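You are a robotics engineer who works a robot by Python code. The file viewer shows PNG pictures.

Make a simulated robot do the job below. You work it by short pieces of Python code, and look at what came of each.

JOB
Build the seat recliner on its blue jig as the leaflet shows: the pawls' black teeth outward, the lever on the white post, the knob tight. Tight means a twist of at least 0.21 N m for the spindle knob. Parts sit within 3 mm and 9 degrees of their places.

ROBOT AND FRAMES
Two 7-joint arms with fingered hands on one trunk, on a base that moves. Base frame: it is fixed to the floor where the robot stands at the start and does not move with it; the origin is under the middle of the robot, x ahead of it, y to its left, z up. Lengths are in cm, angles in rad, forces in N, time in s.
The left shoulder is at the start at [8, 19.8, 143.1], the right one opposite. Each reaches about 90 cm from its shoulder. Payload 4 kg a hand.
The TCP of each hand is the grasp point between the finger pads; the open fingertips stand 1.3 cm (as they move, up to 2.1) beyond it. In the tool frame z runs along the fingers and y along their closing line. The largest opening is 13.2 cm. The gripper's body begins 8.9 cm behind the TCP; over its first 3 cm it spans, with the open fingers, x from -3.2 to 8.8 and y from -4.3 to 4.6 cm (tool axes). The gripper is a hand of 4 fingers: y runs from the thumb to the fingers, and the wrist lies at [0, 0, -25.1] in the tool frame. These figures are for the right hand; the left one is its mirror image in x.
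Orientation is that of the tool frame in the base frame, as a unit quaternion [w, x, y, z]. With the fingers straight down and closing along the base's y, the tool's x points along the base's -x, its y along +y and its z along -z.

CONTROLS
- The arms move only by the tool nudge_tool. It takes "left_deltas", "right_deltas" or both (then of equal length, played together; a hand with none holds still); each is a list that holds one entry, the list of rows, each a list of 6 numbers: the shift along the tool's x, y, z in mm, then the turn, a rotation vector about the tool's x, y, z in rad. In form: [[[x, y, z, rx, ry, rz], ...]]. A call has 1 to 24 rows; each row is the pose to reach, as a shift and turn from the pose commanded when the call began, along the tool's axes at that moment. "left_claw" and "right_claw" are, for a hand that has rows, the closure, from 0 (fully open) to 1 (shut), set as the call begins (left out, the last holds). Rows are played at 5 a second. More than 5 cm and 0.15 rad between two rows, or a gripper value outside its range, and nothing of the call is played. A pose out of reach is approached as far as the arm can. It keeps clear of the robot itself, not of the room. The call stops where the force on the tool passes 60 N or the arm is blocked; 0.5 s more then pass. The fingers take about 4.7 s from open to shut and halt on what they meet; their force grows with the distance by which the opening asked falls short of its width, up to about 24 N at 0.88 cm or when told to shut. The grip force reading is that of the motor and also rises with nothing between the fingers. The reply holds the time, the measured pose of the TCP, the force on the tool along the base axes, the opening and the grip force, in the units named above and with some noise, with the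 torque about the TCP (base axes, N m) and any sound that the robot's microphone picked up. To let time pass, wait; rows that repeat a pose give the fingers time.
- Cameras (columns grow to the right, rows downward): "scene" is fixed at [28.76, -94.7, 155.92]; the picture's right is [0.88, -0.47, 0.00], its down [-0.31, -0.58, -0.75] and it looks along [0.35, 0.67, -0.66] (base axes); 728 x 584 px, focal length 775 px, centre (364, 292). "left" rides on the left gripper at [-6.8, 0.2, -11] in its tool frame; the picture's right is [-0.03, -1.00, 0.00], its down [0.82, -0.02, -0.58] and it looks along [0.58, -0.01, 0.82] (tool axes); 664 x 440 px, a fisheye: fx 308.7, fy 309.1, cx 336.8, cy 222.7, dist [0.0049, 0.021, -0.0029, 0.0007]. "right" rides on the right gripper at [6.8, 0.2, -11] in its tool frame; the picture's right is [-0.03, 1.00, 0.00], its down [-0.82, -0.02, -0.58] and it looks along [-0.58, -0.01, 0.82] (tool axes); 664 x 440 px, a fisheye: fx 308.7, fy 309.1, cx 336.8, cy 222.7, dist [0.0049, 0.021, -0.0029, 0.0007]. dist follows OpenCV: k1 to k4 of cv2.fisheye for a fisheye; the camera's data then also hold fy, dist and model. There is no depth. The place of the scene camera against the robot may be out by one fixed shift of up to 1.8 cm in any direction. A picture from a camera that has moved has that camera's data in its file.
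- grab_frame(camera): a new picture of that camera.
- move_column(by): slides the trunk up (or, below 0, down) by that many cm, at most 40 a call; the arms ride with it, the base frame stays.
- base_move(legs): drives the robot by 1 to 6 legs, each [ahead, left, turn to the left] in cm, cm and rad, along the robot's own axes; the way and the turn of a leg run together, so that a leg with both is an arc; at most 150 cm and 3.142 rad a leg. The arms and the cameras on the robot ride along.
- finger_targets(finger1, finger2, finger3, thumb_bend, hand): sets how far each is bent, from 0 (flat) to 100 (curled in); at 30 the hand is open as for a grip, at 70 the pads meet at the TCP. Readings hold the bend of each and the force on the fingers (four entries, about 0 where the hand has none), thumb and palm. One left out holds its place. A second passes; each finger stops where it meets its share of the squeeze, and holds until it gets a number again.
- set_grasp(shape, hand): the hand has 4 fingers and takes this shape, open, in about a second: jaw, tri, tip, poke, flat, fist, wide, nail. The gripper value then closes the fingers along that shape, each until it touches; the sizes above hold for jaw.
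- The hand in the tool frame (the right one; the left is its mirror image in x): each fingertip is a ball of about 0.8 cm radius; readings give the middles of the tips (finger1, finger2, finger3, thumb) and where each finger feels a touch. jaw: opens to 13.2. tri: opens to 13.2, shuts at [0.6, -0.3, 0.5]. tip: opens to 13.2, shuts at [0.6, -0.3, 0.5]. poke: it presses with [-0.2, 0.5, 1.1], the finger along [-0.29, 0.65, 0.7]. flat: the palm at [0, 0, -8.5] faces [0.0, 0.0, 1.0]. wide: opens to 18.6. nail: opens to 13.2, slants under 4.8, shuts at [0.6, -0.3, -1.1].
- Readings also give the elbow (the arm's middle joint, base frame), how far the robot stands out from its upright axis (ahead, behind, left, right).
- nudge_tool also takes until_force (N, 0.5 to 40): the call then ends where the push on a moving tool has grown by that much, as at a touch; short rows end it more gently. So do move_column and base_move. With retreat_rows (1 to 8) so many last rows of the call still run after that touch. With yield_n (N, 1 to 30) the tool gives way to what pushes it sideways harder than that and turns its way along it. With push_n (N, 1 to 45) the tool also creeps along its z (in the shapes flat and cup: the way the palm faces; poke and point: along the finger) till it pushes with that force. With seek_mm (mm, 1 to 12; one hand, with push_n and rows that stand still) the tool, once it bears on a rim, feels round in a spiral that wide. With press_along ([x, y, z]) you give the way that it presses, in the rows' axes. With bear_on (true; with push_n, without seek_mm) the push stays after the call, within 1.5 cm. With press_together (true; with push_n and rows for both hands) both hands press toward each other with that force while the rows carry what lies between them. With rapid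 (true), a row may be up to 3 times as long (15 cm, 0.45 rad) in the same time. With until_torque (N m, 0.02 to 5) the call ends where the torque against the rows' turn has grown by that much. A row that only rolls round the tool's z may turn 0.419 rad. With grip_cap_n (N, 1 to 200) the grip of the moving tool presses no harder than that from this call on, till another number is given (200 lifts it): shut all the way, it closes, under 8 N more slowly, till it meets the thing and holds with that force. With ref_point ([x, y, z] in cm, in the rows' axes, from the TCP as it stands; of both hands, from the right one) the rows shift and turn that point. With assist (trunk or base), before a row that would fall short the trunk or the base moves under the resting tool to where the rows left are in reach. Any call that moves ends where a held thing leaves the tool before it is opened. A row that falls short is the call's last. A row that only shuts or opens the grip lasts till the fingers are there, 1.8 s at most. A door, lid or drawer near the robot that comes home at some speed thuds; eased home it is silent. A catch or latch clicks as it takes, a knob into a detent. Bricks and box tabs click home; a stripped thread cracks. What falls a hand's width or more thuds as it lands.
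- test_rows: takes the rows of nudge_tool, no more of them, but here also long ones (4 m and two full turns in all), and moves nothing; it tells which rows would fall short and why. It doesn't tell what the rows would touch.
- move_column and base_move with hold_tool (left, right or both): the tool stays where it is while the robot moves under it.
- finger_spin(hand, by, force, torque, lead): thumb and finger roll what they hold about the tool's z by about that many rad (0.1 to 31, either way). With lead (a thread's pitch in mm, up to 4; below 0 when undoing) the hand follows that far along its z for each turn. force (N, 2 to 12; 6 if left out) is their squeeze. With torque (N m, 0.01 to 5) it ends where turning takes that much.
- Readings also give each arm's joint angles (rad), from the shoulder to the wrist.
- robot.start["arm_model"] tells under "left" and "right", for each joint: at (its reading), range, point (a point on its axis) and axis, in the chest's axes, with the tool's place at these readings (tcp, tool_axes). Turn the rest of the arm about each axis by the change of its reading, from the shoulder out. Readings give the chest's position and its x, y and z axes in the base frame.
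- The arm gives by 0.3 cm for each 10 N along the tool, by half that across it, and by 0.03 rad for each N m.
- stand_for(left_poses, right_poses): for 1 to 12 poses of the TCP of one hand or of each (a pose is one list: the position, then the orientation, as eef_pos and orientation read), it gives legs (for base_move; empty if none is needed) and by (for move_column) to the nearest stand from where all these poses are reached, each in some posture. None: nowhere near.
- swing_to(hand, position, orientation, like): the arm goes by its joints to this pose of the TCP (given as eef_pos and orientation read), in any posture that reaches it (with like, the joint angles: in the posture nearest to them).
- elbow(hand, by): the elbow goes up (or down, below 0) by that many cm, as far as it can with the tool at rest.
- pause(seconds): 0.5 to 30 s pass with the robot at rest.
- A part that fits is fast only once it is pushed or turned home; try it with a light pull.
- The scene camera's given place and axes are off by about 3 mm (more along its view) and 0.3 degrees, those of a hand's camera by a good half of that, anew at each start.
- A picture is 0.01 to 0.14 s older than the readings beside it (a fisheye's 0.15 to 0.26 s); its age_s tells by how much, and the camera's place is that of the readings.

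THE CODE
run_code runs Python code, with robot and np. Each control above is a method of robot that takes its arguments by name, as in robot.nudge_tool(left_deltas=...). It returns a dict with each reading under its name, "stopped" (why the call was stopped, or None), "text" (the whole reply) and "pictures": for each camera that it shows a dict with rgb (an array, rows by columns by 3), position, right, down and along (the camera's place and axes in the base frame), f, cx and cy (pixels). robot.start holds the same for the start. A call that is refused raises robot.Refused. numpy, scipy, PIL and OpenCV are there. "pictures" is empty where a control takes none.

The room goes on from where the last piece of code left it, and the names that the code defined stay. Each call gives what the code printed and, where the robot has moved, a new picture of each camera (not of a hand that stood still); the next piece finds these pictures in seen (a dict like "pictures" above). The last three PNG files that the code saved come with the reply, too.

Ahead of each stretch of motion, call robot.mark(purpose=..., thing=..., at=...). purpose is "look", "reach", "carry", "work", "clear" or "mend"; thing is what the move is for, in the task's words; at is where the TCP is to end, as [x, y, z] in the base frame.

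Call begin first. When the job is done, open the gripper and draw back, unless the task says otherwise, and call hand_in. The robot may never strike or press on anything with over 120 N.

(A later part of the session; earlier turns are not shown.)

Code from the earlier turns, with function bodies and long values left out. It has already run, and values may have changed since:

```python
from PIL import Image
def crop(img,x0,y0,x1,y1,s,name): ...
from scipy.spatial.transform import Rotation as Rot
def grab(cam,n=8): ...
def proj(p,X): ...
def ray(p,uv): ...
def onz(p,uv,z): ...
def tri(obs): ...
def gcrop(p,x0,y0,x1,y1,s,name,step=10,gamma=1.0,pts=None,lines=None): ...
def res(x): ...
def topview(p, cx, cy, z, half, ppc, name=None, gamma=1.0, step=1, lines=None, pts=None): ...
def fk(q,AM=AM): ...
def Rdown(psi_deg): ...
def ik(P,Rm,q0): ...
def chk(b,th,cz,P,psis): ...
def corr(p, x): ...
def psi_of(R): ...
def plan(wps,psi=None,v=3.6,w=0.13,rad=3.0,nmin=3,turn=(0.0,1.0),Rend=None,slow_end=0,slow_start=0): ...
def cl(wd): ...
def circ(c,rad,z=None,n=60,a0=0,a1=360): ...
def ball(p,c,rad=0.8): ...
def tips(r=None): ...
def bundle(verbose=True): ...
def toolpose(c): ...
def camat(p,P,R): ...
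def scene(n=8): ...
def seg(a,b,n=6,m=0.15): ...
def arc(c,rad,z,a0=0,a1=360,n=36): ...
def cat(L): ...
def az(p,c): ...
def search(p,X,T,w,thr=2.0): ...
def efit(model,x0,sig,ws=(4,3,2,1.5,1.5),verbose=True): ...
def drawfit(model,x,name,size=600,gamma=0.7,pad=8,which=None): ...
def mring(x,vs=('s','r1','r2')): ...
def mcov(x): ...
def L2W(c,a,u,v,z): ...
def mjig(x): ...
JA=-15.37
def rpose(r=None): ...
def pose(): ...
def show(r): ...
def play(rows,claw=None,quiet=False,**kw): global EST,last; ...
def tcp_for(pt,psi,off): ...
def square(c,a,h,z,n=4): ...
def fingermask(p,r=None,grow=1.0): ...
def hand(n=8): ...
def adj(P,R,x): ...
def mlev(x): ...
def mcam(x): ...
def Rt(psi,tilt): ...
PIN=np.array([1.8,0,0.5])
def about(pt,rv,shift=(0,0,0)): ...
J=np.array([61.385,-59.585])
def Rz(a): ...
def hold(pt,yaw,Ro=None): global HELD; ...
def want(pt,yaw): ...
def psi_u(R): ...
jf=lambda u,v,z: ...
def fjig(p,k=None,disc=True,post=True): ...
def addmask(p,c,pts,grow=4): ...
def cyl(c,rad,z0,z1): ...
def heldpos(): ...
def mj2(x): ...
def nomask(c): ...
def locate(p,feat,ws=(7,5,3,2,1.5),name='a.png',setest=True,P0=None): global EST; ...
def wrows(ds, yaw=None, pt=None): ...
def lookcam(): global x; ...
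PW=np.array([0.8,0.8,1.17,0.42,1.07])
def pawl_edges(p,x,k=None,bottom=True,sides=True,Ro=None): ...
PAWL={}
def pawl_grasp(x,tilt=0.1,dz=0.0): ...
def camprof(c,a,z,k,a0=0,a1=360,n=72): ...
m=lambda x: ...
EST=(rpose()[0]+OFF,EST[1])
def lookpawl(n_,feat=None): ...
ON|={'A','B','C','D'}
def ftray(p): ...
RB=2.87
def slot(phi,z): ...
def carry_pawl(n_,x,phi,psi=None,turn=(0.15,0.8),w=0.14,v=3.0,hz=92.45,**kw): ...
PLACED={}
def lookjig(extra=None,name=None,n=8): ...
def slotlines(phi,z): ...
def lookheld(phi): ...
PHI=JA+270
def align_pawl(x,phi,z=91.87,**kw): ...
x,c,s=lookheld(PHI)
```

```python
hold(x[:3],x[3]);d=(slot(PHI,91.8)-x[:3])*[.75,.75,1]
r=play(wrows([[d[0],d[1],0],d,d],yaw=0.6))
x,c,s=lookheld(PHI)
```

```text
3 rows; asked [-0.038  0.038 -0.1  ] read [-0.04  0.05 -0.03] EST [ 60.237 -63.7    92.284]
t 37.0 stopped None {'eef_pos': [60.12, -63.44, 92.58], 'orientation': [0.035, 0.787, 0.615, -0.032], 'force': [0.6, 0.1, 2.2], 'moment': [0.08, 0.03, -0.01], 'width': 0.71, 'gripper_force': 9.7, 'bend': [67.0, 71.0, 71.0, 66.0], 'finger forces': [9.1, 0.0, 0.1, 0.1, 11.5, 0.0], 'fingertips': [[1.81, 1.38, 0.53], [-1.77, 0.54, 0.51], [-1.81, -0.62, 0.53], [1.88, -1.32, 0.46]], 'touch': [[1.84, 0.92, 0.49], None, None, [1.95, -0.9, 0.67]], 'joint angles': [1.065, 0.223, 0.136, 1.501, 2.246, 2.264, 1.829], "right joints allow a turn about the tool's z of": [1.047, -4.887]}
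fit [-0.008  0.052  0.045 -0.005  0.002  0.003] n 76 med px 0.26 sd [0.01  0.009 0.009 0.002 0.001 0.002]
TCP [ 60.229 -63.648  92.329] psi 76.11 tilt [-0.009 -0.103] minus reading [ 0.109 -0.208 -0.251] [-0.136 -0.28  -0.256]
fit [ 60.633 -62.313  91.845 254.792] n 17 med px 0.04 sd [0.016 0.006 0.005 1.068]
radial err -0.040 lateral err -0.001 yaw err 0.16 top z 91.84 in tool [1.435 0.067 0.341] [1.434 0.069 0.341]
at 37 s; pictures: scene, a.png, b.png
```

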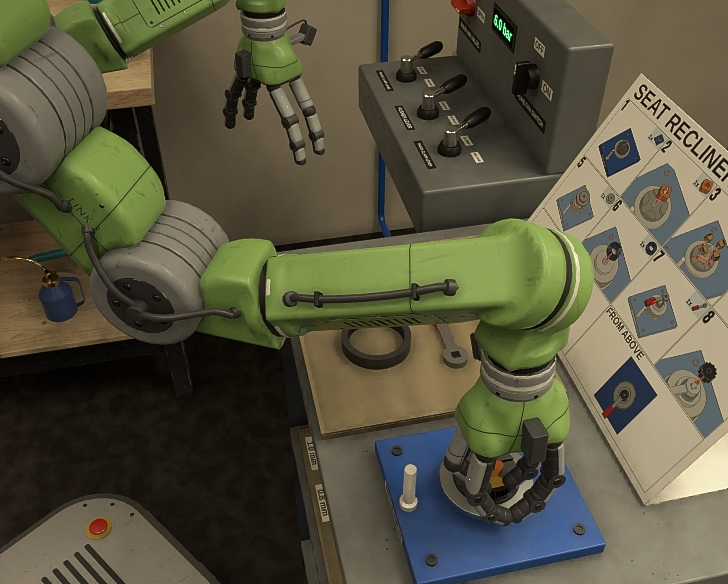

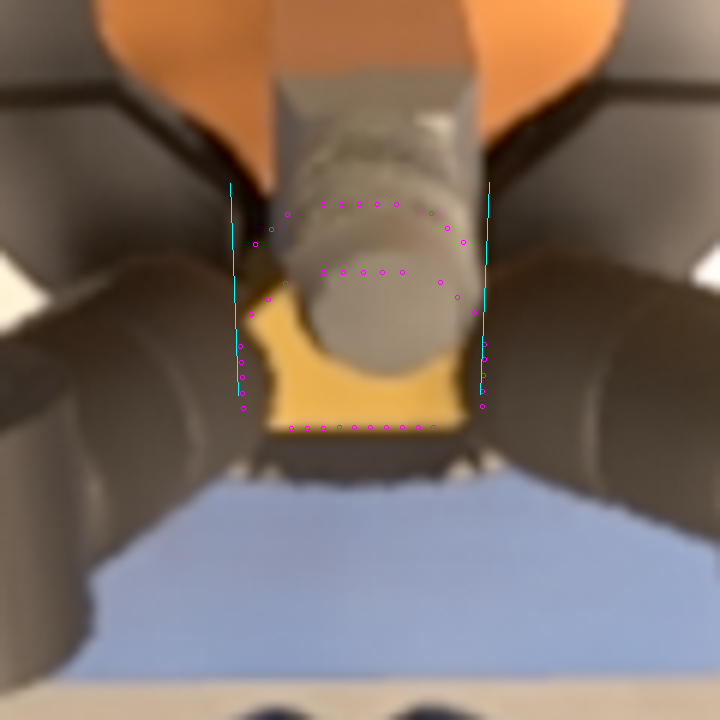

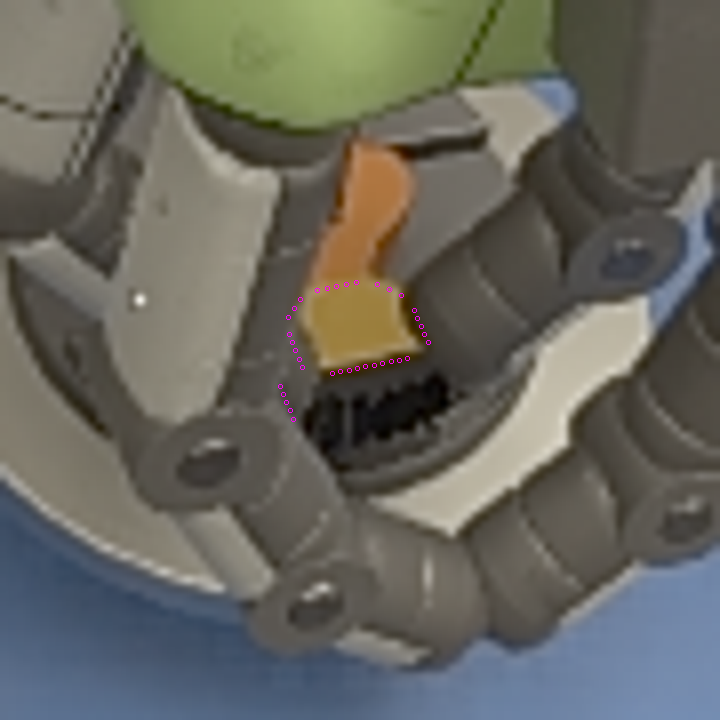

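```python
def release_pawl(phi,n_):
    P,R=pose();robot.mark(purpose='clear',thing='pawl',at=(P+[0,0,3]).tolist())
    r=play(wrows([[0,0,0],[0,0,0.4],[0,0,1.4],[0,0,2.6],[0,0,3.2]]),claw=cl(3.2))
    h=slot(phi,91.42);c,s=lookjig(cyl(L2W(h,phi,-.4,0,0),1.2,90.3,91.5));cc=nomask(c)
    x0=[*h,phi];m=lambda x:[(cc,pawl_edges(cc,x,bottom=False))]
    x=efit(m,x0,[.2,.2,.005,8],ws=(4,3,2,1.5));e=Rz(phi).T@(x[:3]-h);print('placed: radial %.3f lateral %.3f yaw %.2f'%(e[0],e[1],x[3]-phi))
    drawfit(lambda x:m(x)+[(s,pawl_edges(s,x,bottom=x0))],x,'a.png',650,pad=25,gamma=.6);PLACED[n_]=x
    return c,s
c,s=release_pawl(PHI,'D')
```

```text
5 rows; asked [-0.  -0.   3.2] read [ 0.01 -0.06  3.11] EST [ 60.229 -63.648  95.529]
t 39.8 stopped None {'eef_pos': [60.13, -63.5, 95.69], 'orientation': [0.037, 0.787, 0.615, -0.032], 'force': [-0.3, -0.8, -0.1], 'moment': [0.0, 0.01, 0.02], 'width': 3.16, 'gripper_force': 0.0, 'bend': [61.0, 61.0, 60.0, 60.0], 'finger forces': [0.0, 0.0, 0.1, 0.1, 0.0, 0.0], 'fingertips': [[1.77, 2.33, 0.56], [-1.85, 2.3, 0.65], [-1.78, -2.41, 0.51], [1.85, -2.42, 0.48]], 'joint angles': [1.066, 0.206, 0.213, 1.534, 2.136, 2.421, 1.712], "right joints allow a turn about the tool's z of": [1.222, -4.887]}
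fit [-0.089  0.055 -0.261 -0.006  0.002  0.001] n 93 med px 0.23 sd [0.014 0.012 0.01  0.002 0.001 0.001]
TCP [ 60.14  -63.593  95.268] psi 76.02 tilt [-0.008 -0.102] minus reading [ 0.01  -0.093 -0.422] [-0.027 -0.156 -0.375]
fit [ 60.641 -62.257  91.42  255.268] n 27 med px 0.11 sd [0.009 0.007 0.005 1.078]
placed: radial -0.097 lateral -0.009 yaw 0.64
at 40 s; pictures: scene, right, a.png
```

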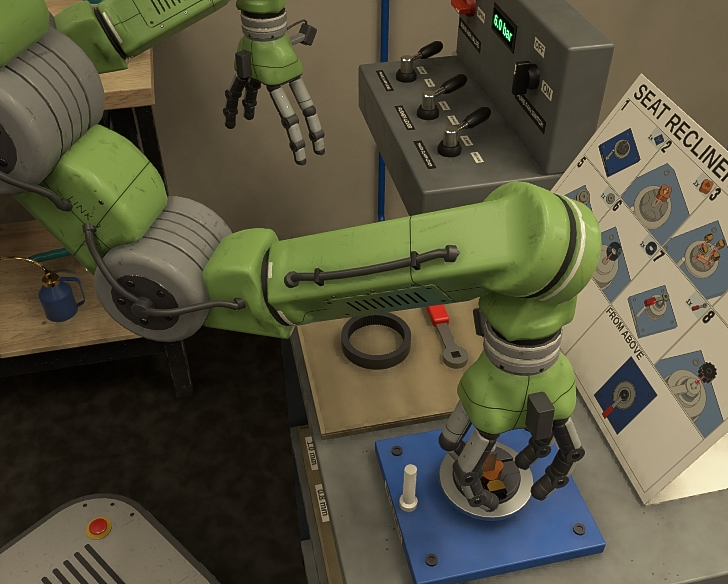

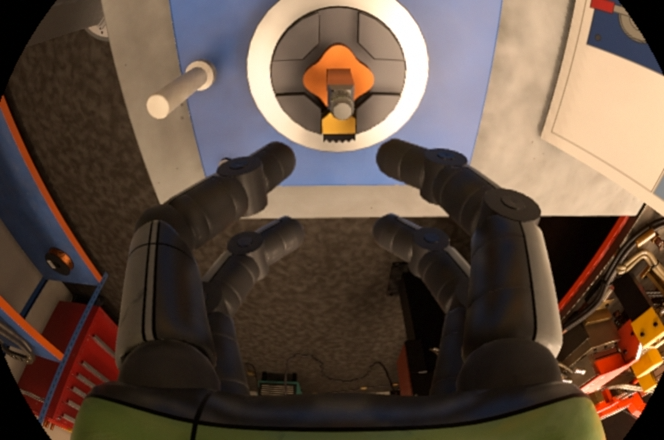

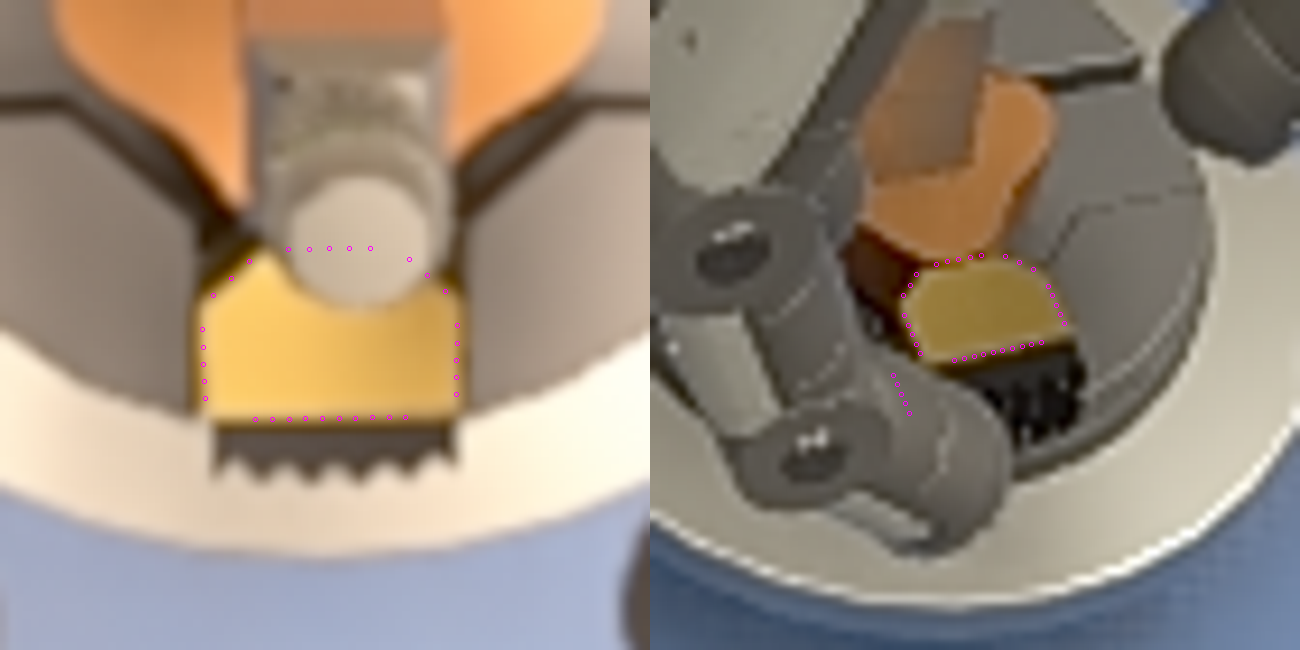

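```python
RB=2.85
EST=(EST[0]+[0.03,-0.02,0.24],EST[1])
def goto_pawl(n_,tilt=0.1,turn=(0.1,0.9),hover=2.5,**kw):
    P,R=pose();g,Rg=pawl_grasp(PAWL[n_],tilt)
    robot.mark(purpose='reach',thing='pawl',at=g.tolist())
    rows=plan([[P[0],P[1],99.3],[g[0],g[1],97.5],g+[0,0,hover]],psi=psi_u(Rg),Rend=Rg,v=3.5,w=0.14,rad=3,turn=turn,slow_end=0.3)
    t=robot.test_rows(right_deltas=[rows])['text'];print(len(rows),t);assert t.startswith('every')
    return play(rows,**kw)
r=goto_pawl('A',tilt=0.04)
x,c,s=lookpawl('A')
```

```text
19 every row is in reach
right fingertips at the last pose, as now bent (base frame): [[61.7, -23.1, 90.7], [65.3, -23.6, 90.8], [64.5, -28.3, 90.8], [61.0, -27.7, 90.7]]
19 rows; asked [ 3.081 37.726 -4.604] read [ 2.94 37.84 -4.39] EST [ 63.251 -25.886  90.904]
t 43.9 stopped None {'eef_pos': [63.07, -25.66, 91.3], 'orientation': [0.02, 0.079, 0.997, 0.0], 'force': [-0.8, 0.4, 0.4], 'moment': [-0.02, 0.0, 0.01], 'width': 3.16, 'gripper_force': 0.1, 'bend': [61.0, 61.0, 60.0, 60.0], 'finger forces': [0.1, 0.1, 0.0, 0.1, 0.1, 0.0], 'fingertips': [[1.75, 2.4, 0.46], [-1.85, 2.3, 0.65], [-1.78, -2.41, 0.51], [1.85, -2.42, 0.48]], 'joint angles': [0.15, -0.147, 0.368, 1.644, 2.288, 2.304, 1.079], "right joints allow a turn about the tool's z of": [1.92, -4.189]}
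fit [-0.125  0.109  0.234 -0.001 -0.002  0.003] n 155 med px 0.2 sd [0.006 0.006 0.013 0.001 0.001 0.   ]
TCP [ 63.125 -25.778  91.138] psi 170.98 tilt [ 0.041 -0.005] minus reading [ 0.055 -0.118 -0.162] [ 0.028 -0.048 -0.023]
fit [ 61.783 -25.635  87.87   -7.899] n 42 med px 0.27 sd [0.005 0.01  0.005 1.028]
was [ 61.772 -25.646  87.87   -9.226]
pinch point in tool [ 1.813 -0.082  3.236] yaw err 1.1245458173799818
at 44 s; pictures: scene, right, a.png, b.png
```

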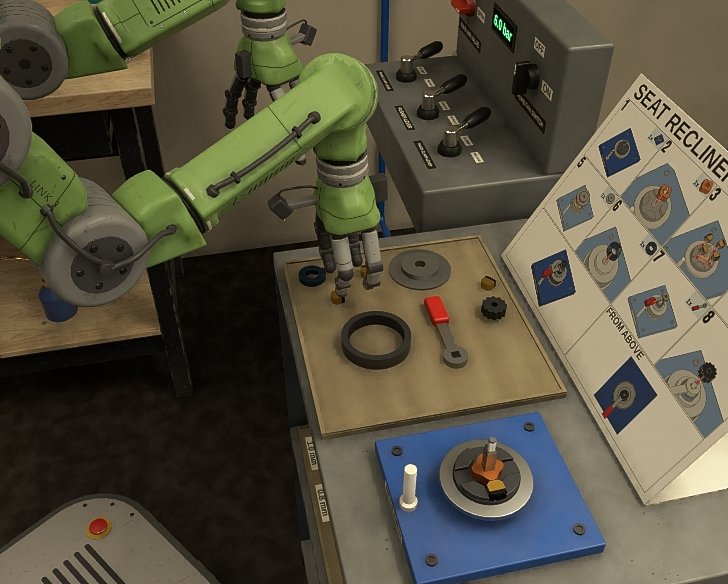

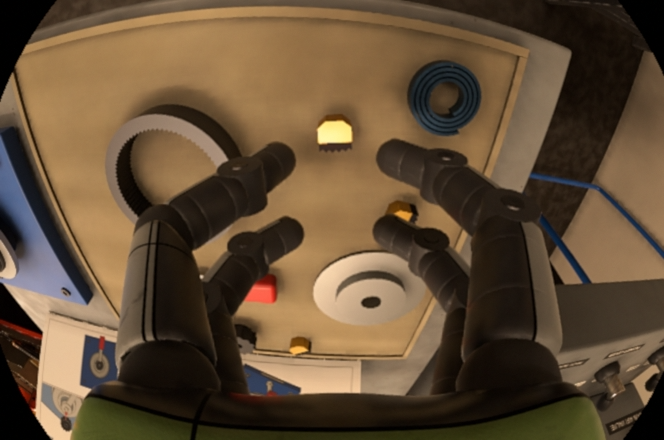

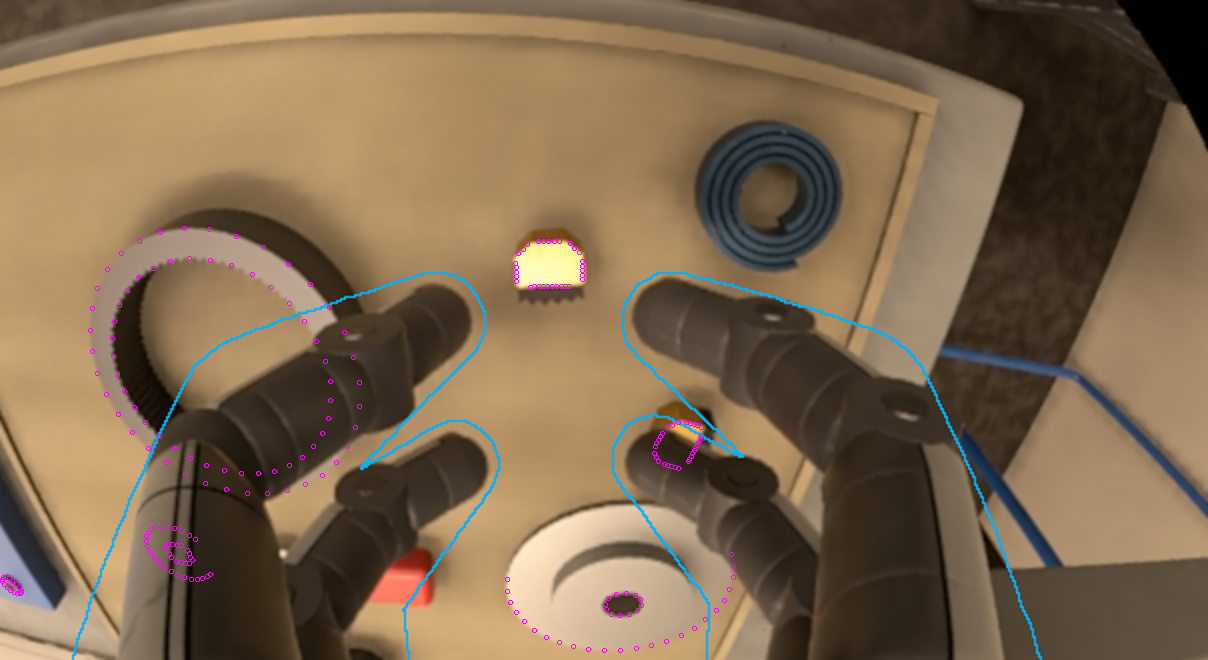

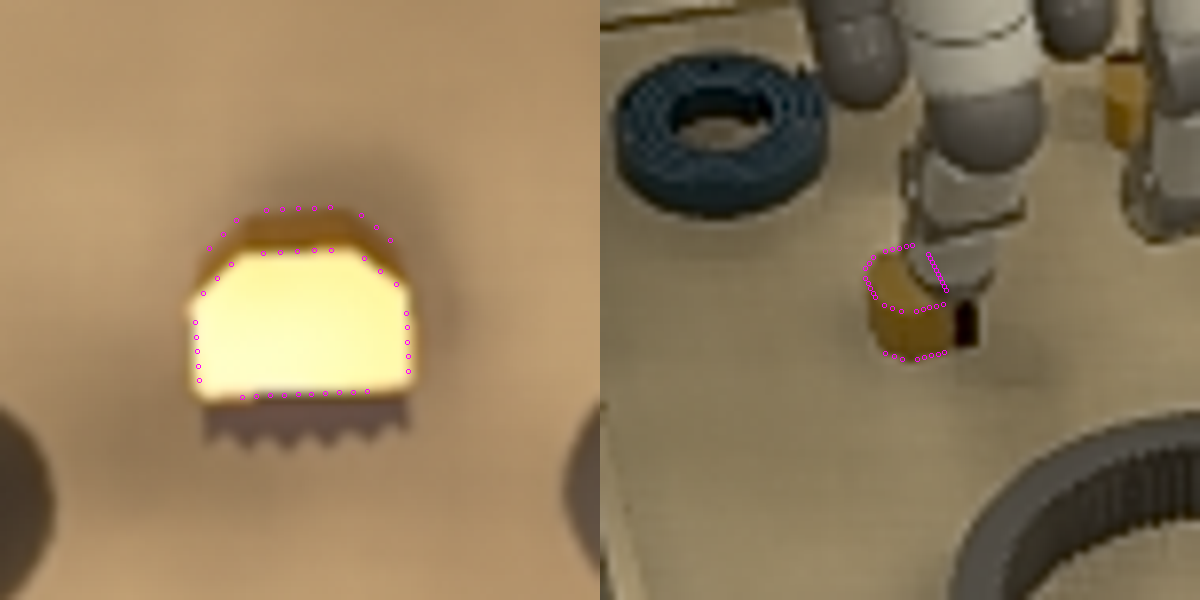

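```python
cA=c
def pick_pawl(n_,x,tilt,dz=0.07):
    PAWL[n_]=x.copy();g,Rg=pawl_grasp(x,tilt,dz=dz)
    play(plan([g+[0,0,1],g],psi=psi_u(Rg),Rend=Rg,v=1.0),claw=cl(2.7))
    x,c,s=lookpawl(n_);P,R=pose();g,Rg=pawl_grasp(x,tilt,dz=dz);d=g-P;print('left',d)
    if np.abs(d).max()>0.25: print('NOT CLOSED');return x,c,s
    rows=[[0]*6] if np.abs(d).max()<0.08 else wrows([d]*7,pt=PIN)
    play(rows,claw=1,grip_cap_n=10)
    return lookpawl(n_)
x,c,s=pick_pawl('A',x,0.04)
```

```text
5 rows; asked [ 0.142 -0.064 -2.664] read [ 0.25  0.   -2.51] EST [ 63.267 -25.841  88.474]
t 45.2 stopped None {'eef_pos': [63.32, -25.66, 88.79], 'orientation': [0.019, 0.069, 0.997, 0.001], 'force': [0.1, -0.6, 0.2], 'moment': [-0.02, -0.02, -0.03], 'width': 2.58, 'gripper_force': 0.0, 'bend': [62.0, 62.0, 62.0, 62.0], 'finger forces': [0.0, 0.0, 0.0, 0.0, 0.1, 0.0], 'fingertips': [[1.79, 2.15, 0.47], [-1.73, 2.11, 0.5], [-1.85, -2.29, 0.58], [1.8, -2.18, 0.63]], 'joint angles': [0.152, -0.12, 0.305, 1.606, 2.365, 2.185, 1.134], "right joints allow a turn about the tool's z of": [1.92, -4.189]}
fit [ 0.141  0.058  0.014 -0.006 -0.003  0.001] n 147 med px 0.27 sd [0.006 0.005 0.011 0.001 0.001 0.001]
TCP [ 63.408 -25.784  88.488] psi 171.94 tilt [ 0.039 -0.007] minus reading [ 0.088 -0.124 -0.302] [ 0.133 -0.002 -0.158]
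fit [ 61.786 -25.624  87.869  -6.688] n 42 med px 0.36 sd [0.005 0.008 0.005 1.008]
was [ 61.783 -25.635  87.87   -7.899]
pinch point in tool [ 1.983 -0.076  0.581] yaw err 1.3734565503546037
left [-0.134 -0.015 -0.014]
7 rows; asked [-0.134 -0.015 -0.014] read [-0.1  -0.07  0.07] EST [ 63.275 -25.799  88.474]
t 47.0 stopped None {'left_mean force': [0.05, 0.09, 0.11], 'eef_pos': [63.22, -25.73, 88.86], 'orientation': [0.019, 0.069, 0.997, 0.001], 'force': [0.6, 0.0, 1.5], 'mean force': [-0.1, 0.06, 0.48], 'moment': [0.02, -0.03, 0.0], 'width': 0.69, 'gripper_force': 10.3, 'bend': [66.0, 71.0, 72.0, 68.0], 'finger forces': [7.4, 0.0, 0.1, 0.0, 8.1, 0.1], 'fingertips': [[1.77, 1.56, 0.51], [-1.74, 0.54, 0.46], [-1.83, -0.5, 0.41], [1.85, -1.1, 0.51]], 'touch': [[1.9, 1.1, 0.71], None, None, [1.9, -0.54, 0.58]], 'joint angles': [0.154, -0.124, 0.307, 1.611, 2.363, 2.187, 1.133], "right joints allow a turn about the tool's z of": [1.92, -4.189]}
fit [-0.08  -0.036 -0.018 -0.009 -0.004  0.   ] n 125 med px 0.26 sd [0.007 0.012 0.013 0.001 0.001 0.001]
TCP [ 63.194 -25.835  88.456] psi 171.95 tilt [ 0.039 -0.008] minus reading [-0.026 -0.105 -0.404] [ 0.016  0.045 -0.18 ]
fit [ 61.822 -25.402  87.869  -8.896] n 26 med px 0.36 sd [0.006 0.017 0.005 1.416]
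was [ 61.783 -25.635  87.87   -7.899]
pinch point in tool [1.773 0.243 0.555] yaw err -0.8479037555510729
at 47 s; pictures: scene, right, a.png, b.png
```

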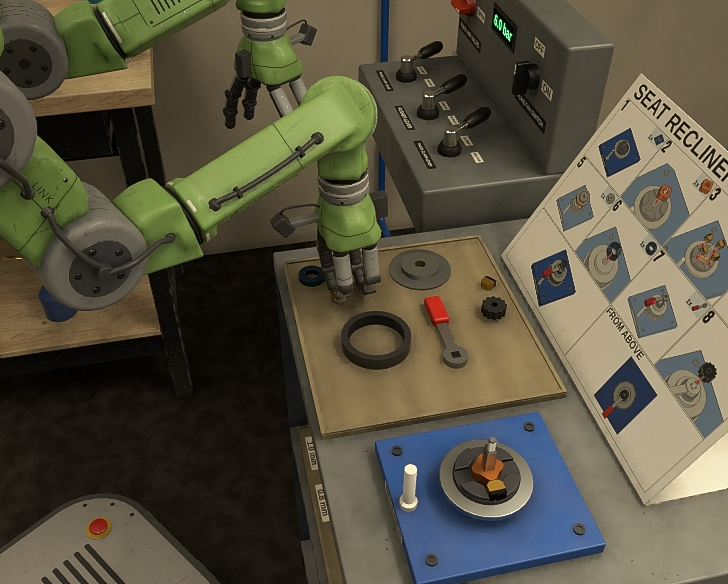

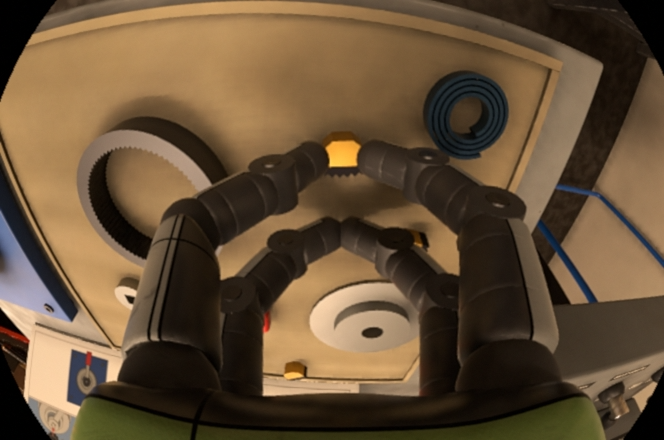

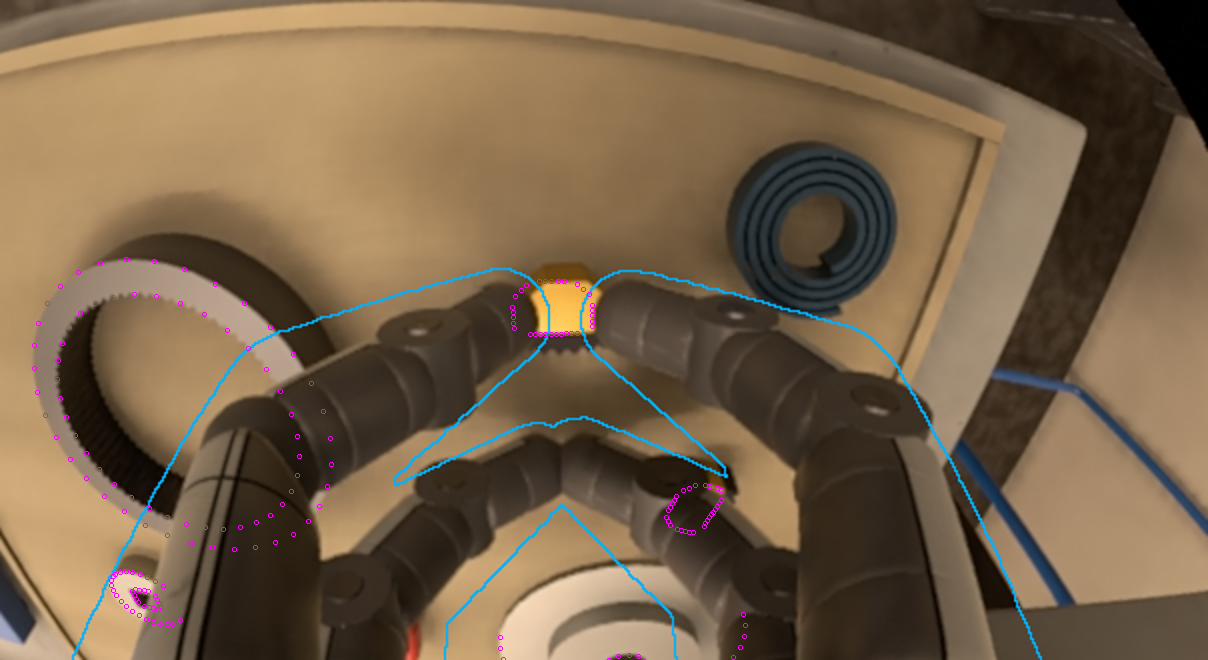

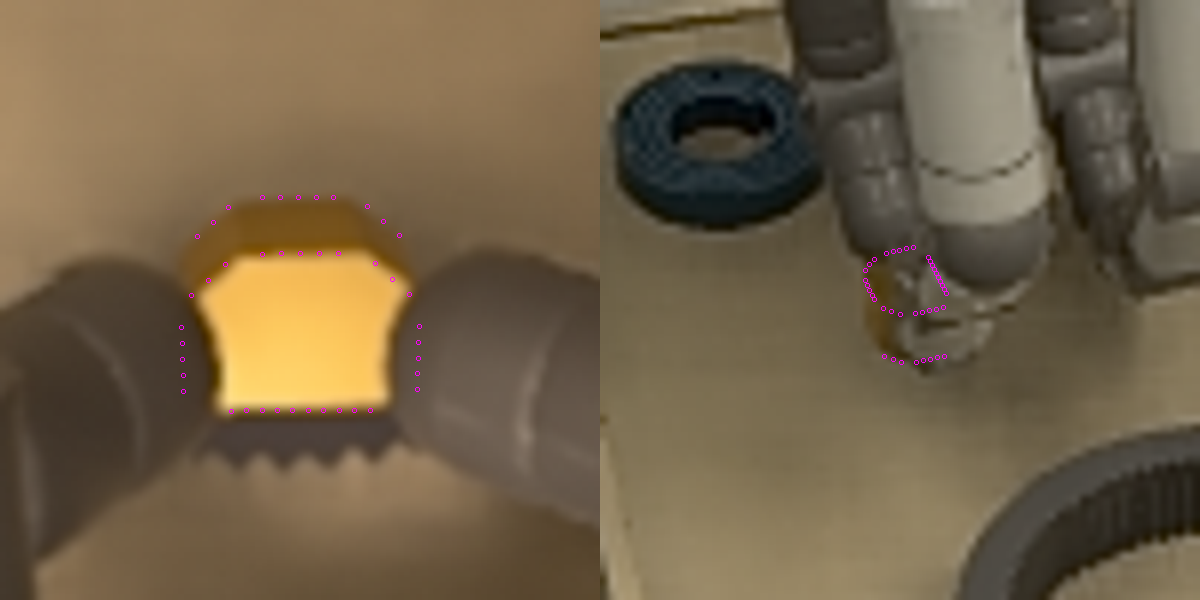

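```python
PHI=JA
r=carry_pawl('A',x,PHI,v=3.3)
x,c,s=lookheld(PHI)
```

```text
21 every row is in reach
right fingertips at the last pose, as now bent (base frame): [[64.1, -58.9, 92.4], [67.4, -60.7, 92.6], [67.1, -61.7, 92.6], [63.5, -61.4, 92.4]]
21 rows; asked [  2.253 -35.09    4.581] read [  2.29 -35.01   4.12] EST [ 65.448 -60.925  93.037]
t 51.7 stopped None {'eef_pos': [65.51, -60.74, 92.98], 'orientation': [0.019, 0.124, 0.992, 0.0], 'force': [-0.3, 0.5, -0.1], 'moment': [-0.02, -0.01, -0.02], 'width': 0.4, 'gripper_force': 9.6, 'bend': [67.0, 71.0, 71.0, 69.0], 'finger forces': [9.4, 0.1, 0.1, 0.0, 7.7, 0.0], 'fingertips': [[1.85, 1.23, 0.54], [-1.74, 0.54, 0.46], [-1.83, -0.5, 0.41], [1.81, -0.69, 0.37]], 'touch': [[1.72, 1.17, 1.32], None, None, [1.75, -0.18, 0.62]], 'joint angles': [1.0, 0.175, 0.449, 1.164, 2.398, 2.182, 0.405], "right joints allow a turn about the tool's z of": [2.618, -3.491]}
fit [ 0.16  -0.117 -0.303  0.001 -0.001 -0.   ] n 53 med px 0.17 sd [0.014 0.012 0.012 0.001 0.002 0.002]
TCP [ 65.608 -61.041  92.733] psi 165.74 tilt [ 0.038 -0.005] minus reading [ 0.098 -0.301 -0.247] [ 0.102 -0.286 -0.233]
fit [ 64.205 -60.389  92.151  -8.896] n 11 med px 0.19 sd [0.017 0.066 0.005 2.737]
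radial err 0.082 lateral err -0.028 yaw err 6.47 top z 92.15 in tool [1.541 0.284 0.525] [1.441 0.238 0.529]
at 52 s; pictures: scene, right, a.png, b.png
```

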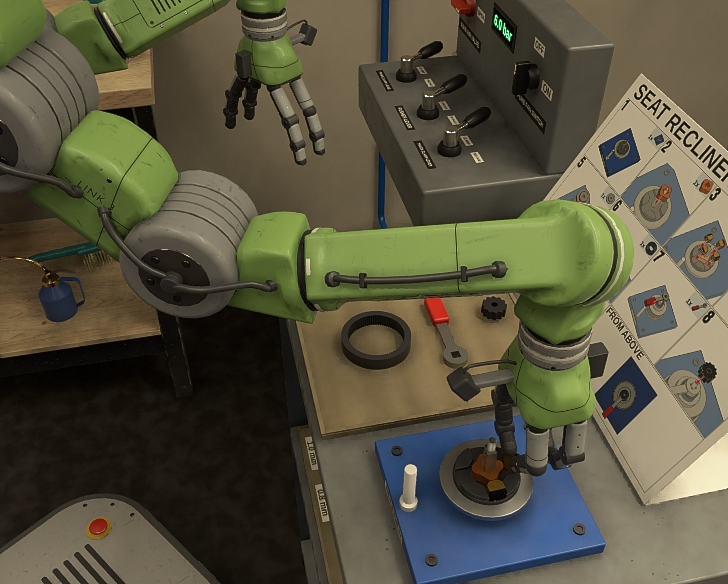

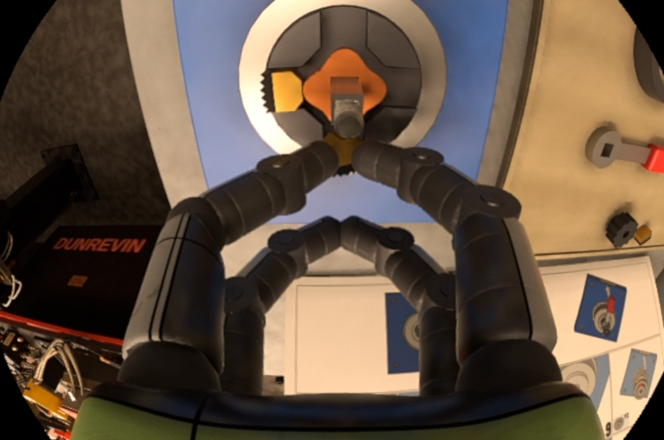

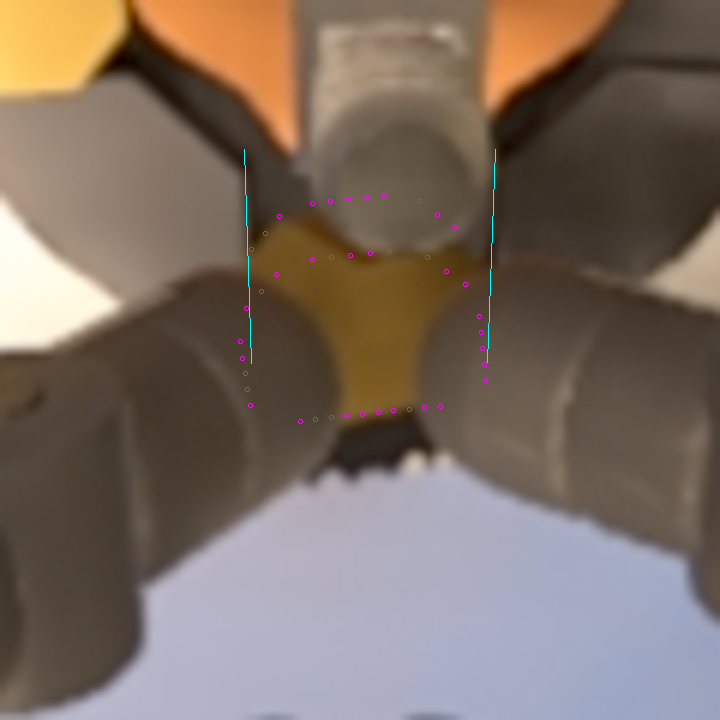

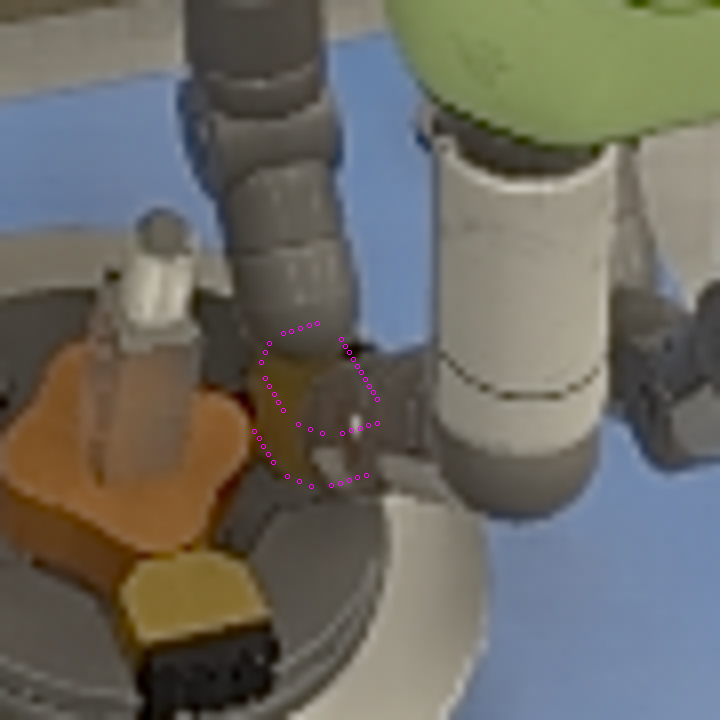

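```python
h=heldpos();c,s=lookjig(cyl(L2W(h,PHI,-.4,0,0),1.3,h[2]-1.6,h[2]),n=24);cc=nomask(c)
def pawl_wire(pos,Ro):
    hw,sl,yl,rw,hh=PW;o=[(0,-hw),(0,hw),(-sl,hw),(-yl,rw),(-yl,-rw),(-sl,-hw),(0,-hw)]
    f=lambda u,v,w:np.array(pos)+Ro@[u,v,w]
    return [np.array([f(*a,w) for a in o]) for w in(0,-1.03)]+[np.array([f(*a,0),f(*a,-1.03)]) for a in o[:-1]]+[np.array([f(0,-hw,0),f(.35,-hw,0),f(.42,0,0),f(.35,hw,0),f(0,hw,0)])]
P,R=pose()
def showpose(pos,Ro,wire=True):
    W=pawl_wire(pos,Ro) if wire else []
    u=proj(c,h).astype(int);gcrop(c,u[0]-35,u[1]-45,u[0]+35,u[1]+25,10,'/tmp/a.bmp',gamma=.55,step=0,lines=[proj(c,L) for L in W])
    u=proj(s,h).astype(int);gcrop(s,u[0]-22,u[1]-14,u[0]+13,u[1]+21,20,'/tmp/b.bmp',gamma=.45,step=0,lines=[proj(s,L) for L in W])
    return np.concatenate([np.array(Image.open('/tmp/a.bmp')),np.array(Image.open('/tmp/b.bmp'))],1)
Ro=Rz(PHI)@Rot.from_euler('x',-27,degrees=True).as_matrix();pos=P+R@[1.4,0.52,0.98]
Image.fromarray(showpose(pos,Ro,False)).save('a.png');Image.fromarray(showpose(pos,Ro)).save('b.png')
```

```text
fit [ 0.001 -0.001 -0.001  0.001 -0.    -0.001] n 53 med px 0.17 sd [0.014 0.012 0.012 0.001 0.002 0.002]
TCP [ 65.609 -61.042  92.732] psi 165.74 tilt [ 0.038 -0.004] minus reading [ 0.099 -0.302 -0.248] [ 0.103 -0.287 -0.234]
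at 52 s; pictures: a.png, b.png
```

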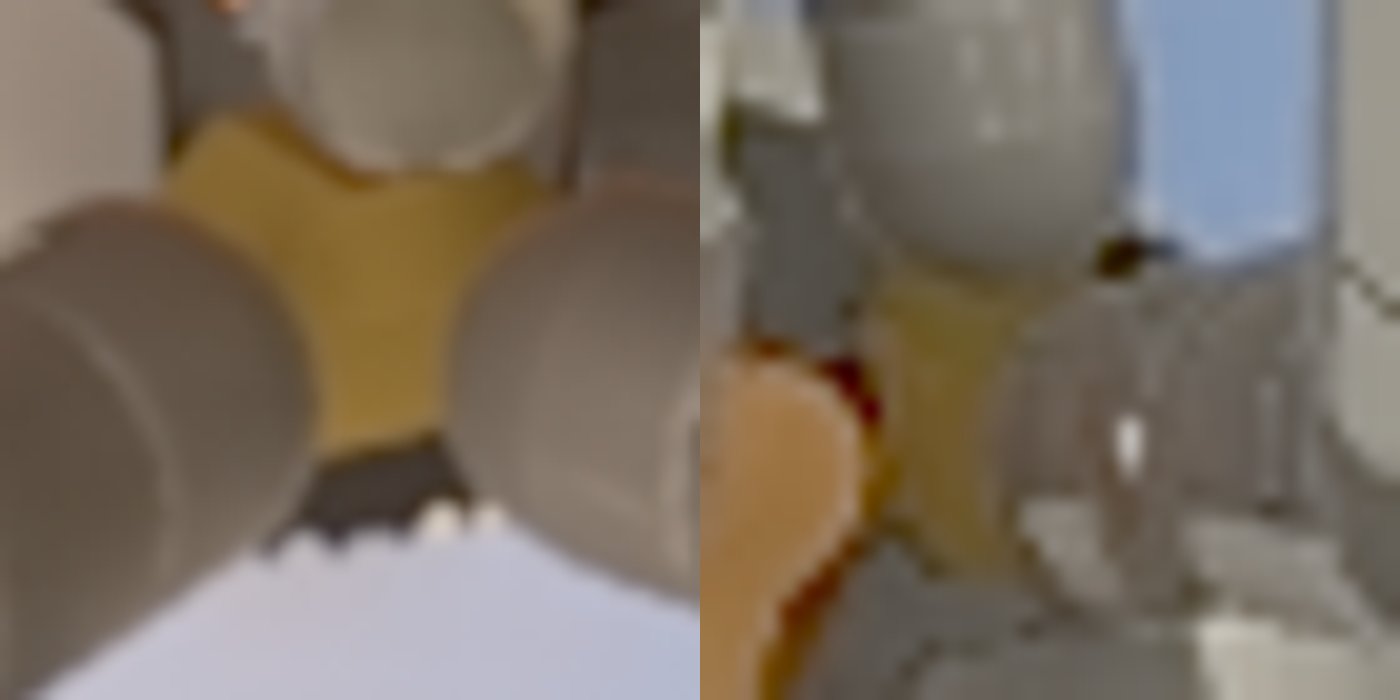

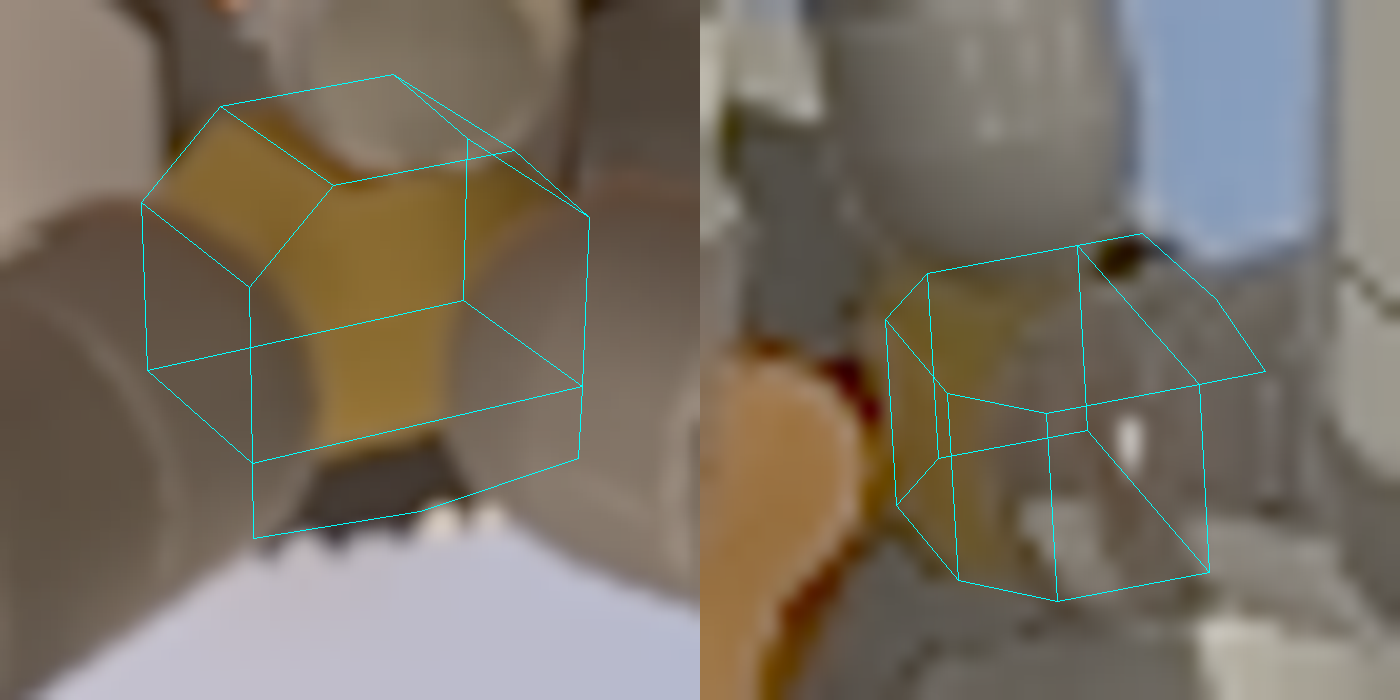

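```python
Ro=Rz(PHI)@Rot.from_euler('x',-28,degrees=True).as_matrix();pos=P+R@[1.4,0.55,0.98]
hold(pos,0,Ro)
bc=pos+Ro@[-0.4,0,-1.03];print('bottom centre',Rz(PHI).T@(bc-[*J,0]))
ax=Rz(PHI)@[1,0,0];d=L2W(J,PHI,RB-0.4+0.08,0,91.08)-bc;print(d)
fr=np.array([0.05,0.2,0.42,0.66,0.86,0.97,1,1])
rows=[about(R.T@(bc-P),R.T@ax*np.radians(24)*f,R.T@(d*[f,f,min(1,f*3)])) for f in fr]
print(robot.test_rows(right_deltas=[rows])['text'])
robot.mark(purpose='mend',thing='pawl',at=(P+R@np.array(rows[-1][:3])/10).tolist())
r=play(rows)
h=heldpos();c,s=lookjig(cyl(L2W(h,PHI,-.4,0,0),1.3,h[2]-1.2,h[2]),n=16,name='c.png');cc=nomask(c);h=heldpos();P,R=pose()
Image.fromarray(showpose(h,R@HELD[1],False)).save('a.png');Image.fromarray(showpose(h,R@HELD[1])).save('b.png')
```

```text
bottom centre [ 2.687 -0.241 90.793]
[-0.087  0.274  0.287]
every row is in reach
right fingertips at the last pose, as now bent (base frame): [[63.8, -59.5, 93.1], [67.1, -61.1, 93.0], [66.8, -62.1, 92.6], [63.3, -61.3, 92.4]]
8 rows; asked [-0.295 -0.483  0.101] read [-0.36 -0.47  0.  ] EST [ 65.313 -61.526  92.833]
t 53.6 stopped None {'eef_pos': [65.15, -61.21, 92.98], 'orientation': [0.049, 0.125, 0.97, 0.202], 'force': [-0.3, 1.1, -0.5], 'moment': [-0.04, -0.03, -0.02], 'width': 0.38, 'gripper_force': 10.1, 'bend': [67.0, 71.0, 71.0, 69.0], 'finger forces': [9.3, 0.0, 0.1, 0.0, 7.6, 0.0], 'fingertips': [[1.85, 1.23, 0.54], [-1.74, 0.54, 0.46], [-1.83, -0.5, 0.41], [1.71, -0.79, 0.43]], 'touch': [[1.82, 1.05, 1.35], None, None, [1.79, -0.32, 0.66]], 'joint angles': [1.196, 0.393, 0.344, 0.901, 2.686, 2.295, 0.199], "right joints allow a turn about the tool's z of": [2.793, -3.142]}
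fit [ 0.035 -0.095 -0.035  0.003 -0.005 -0.001] n 49 med px 0.11 sd [0.013 0.011 0.014 0.001 0.002 0.002]
TCP [ 65.348 -61.62   92.799] psi 164.81 tilt [0.148 0.383] minus reading [ 0.198 -0.41  -0.181] [ 0.082 -0.229 -0.125]
at 54 s; pictures: scene, right, c.png, a.png, b.png
```

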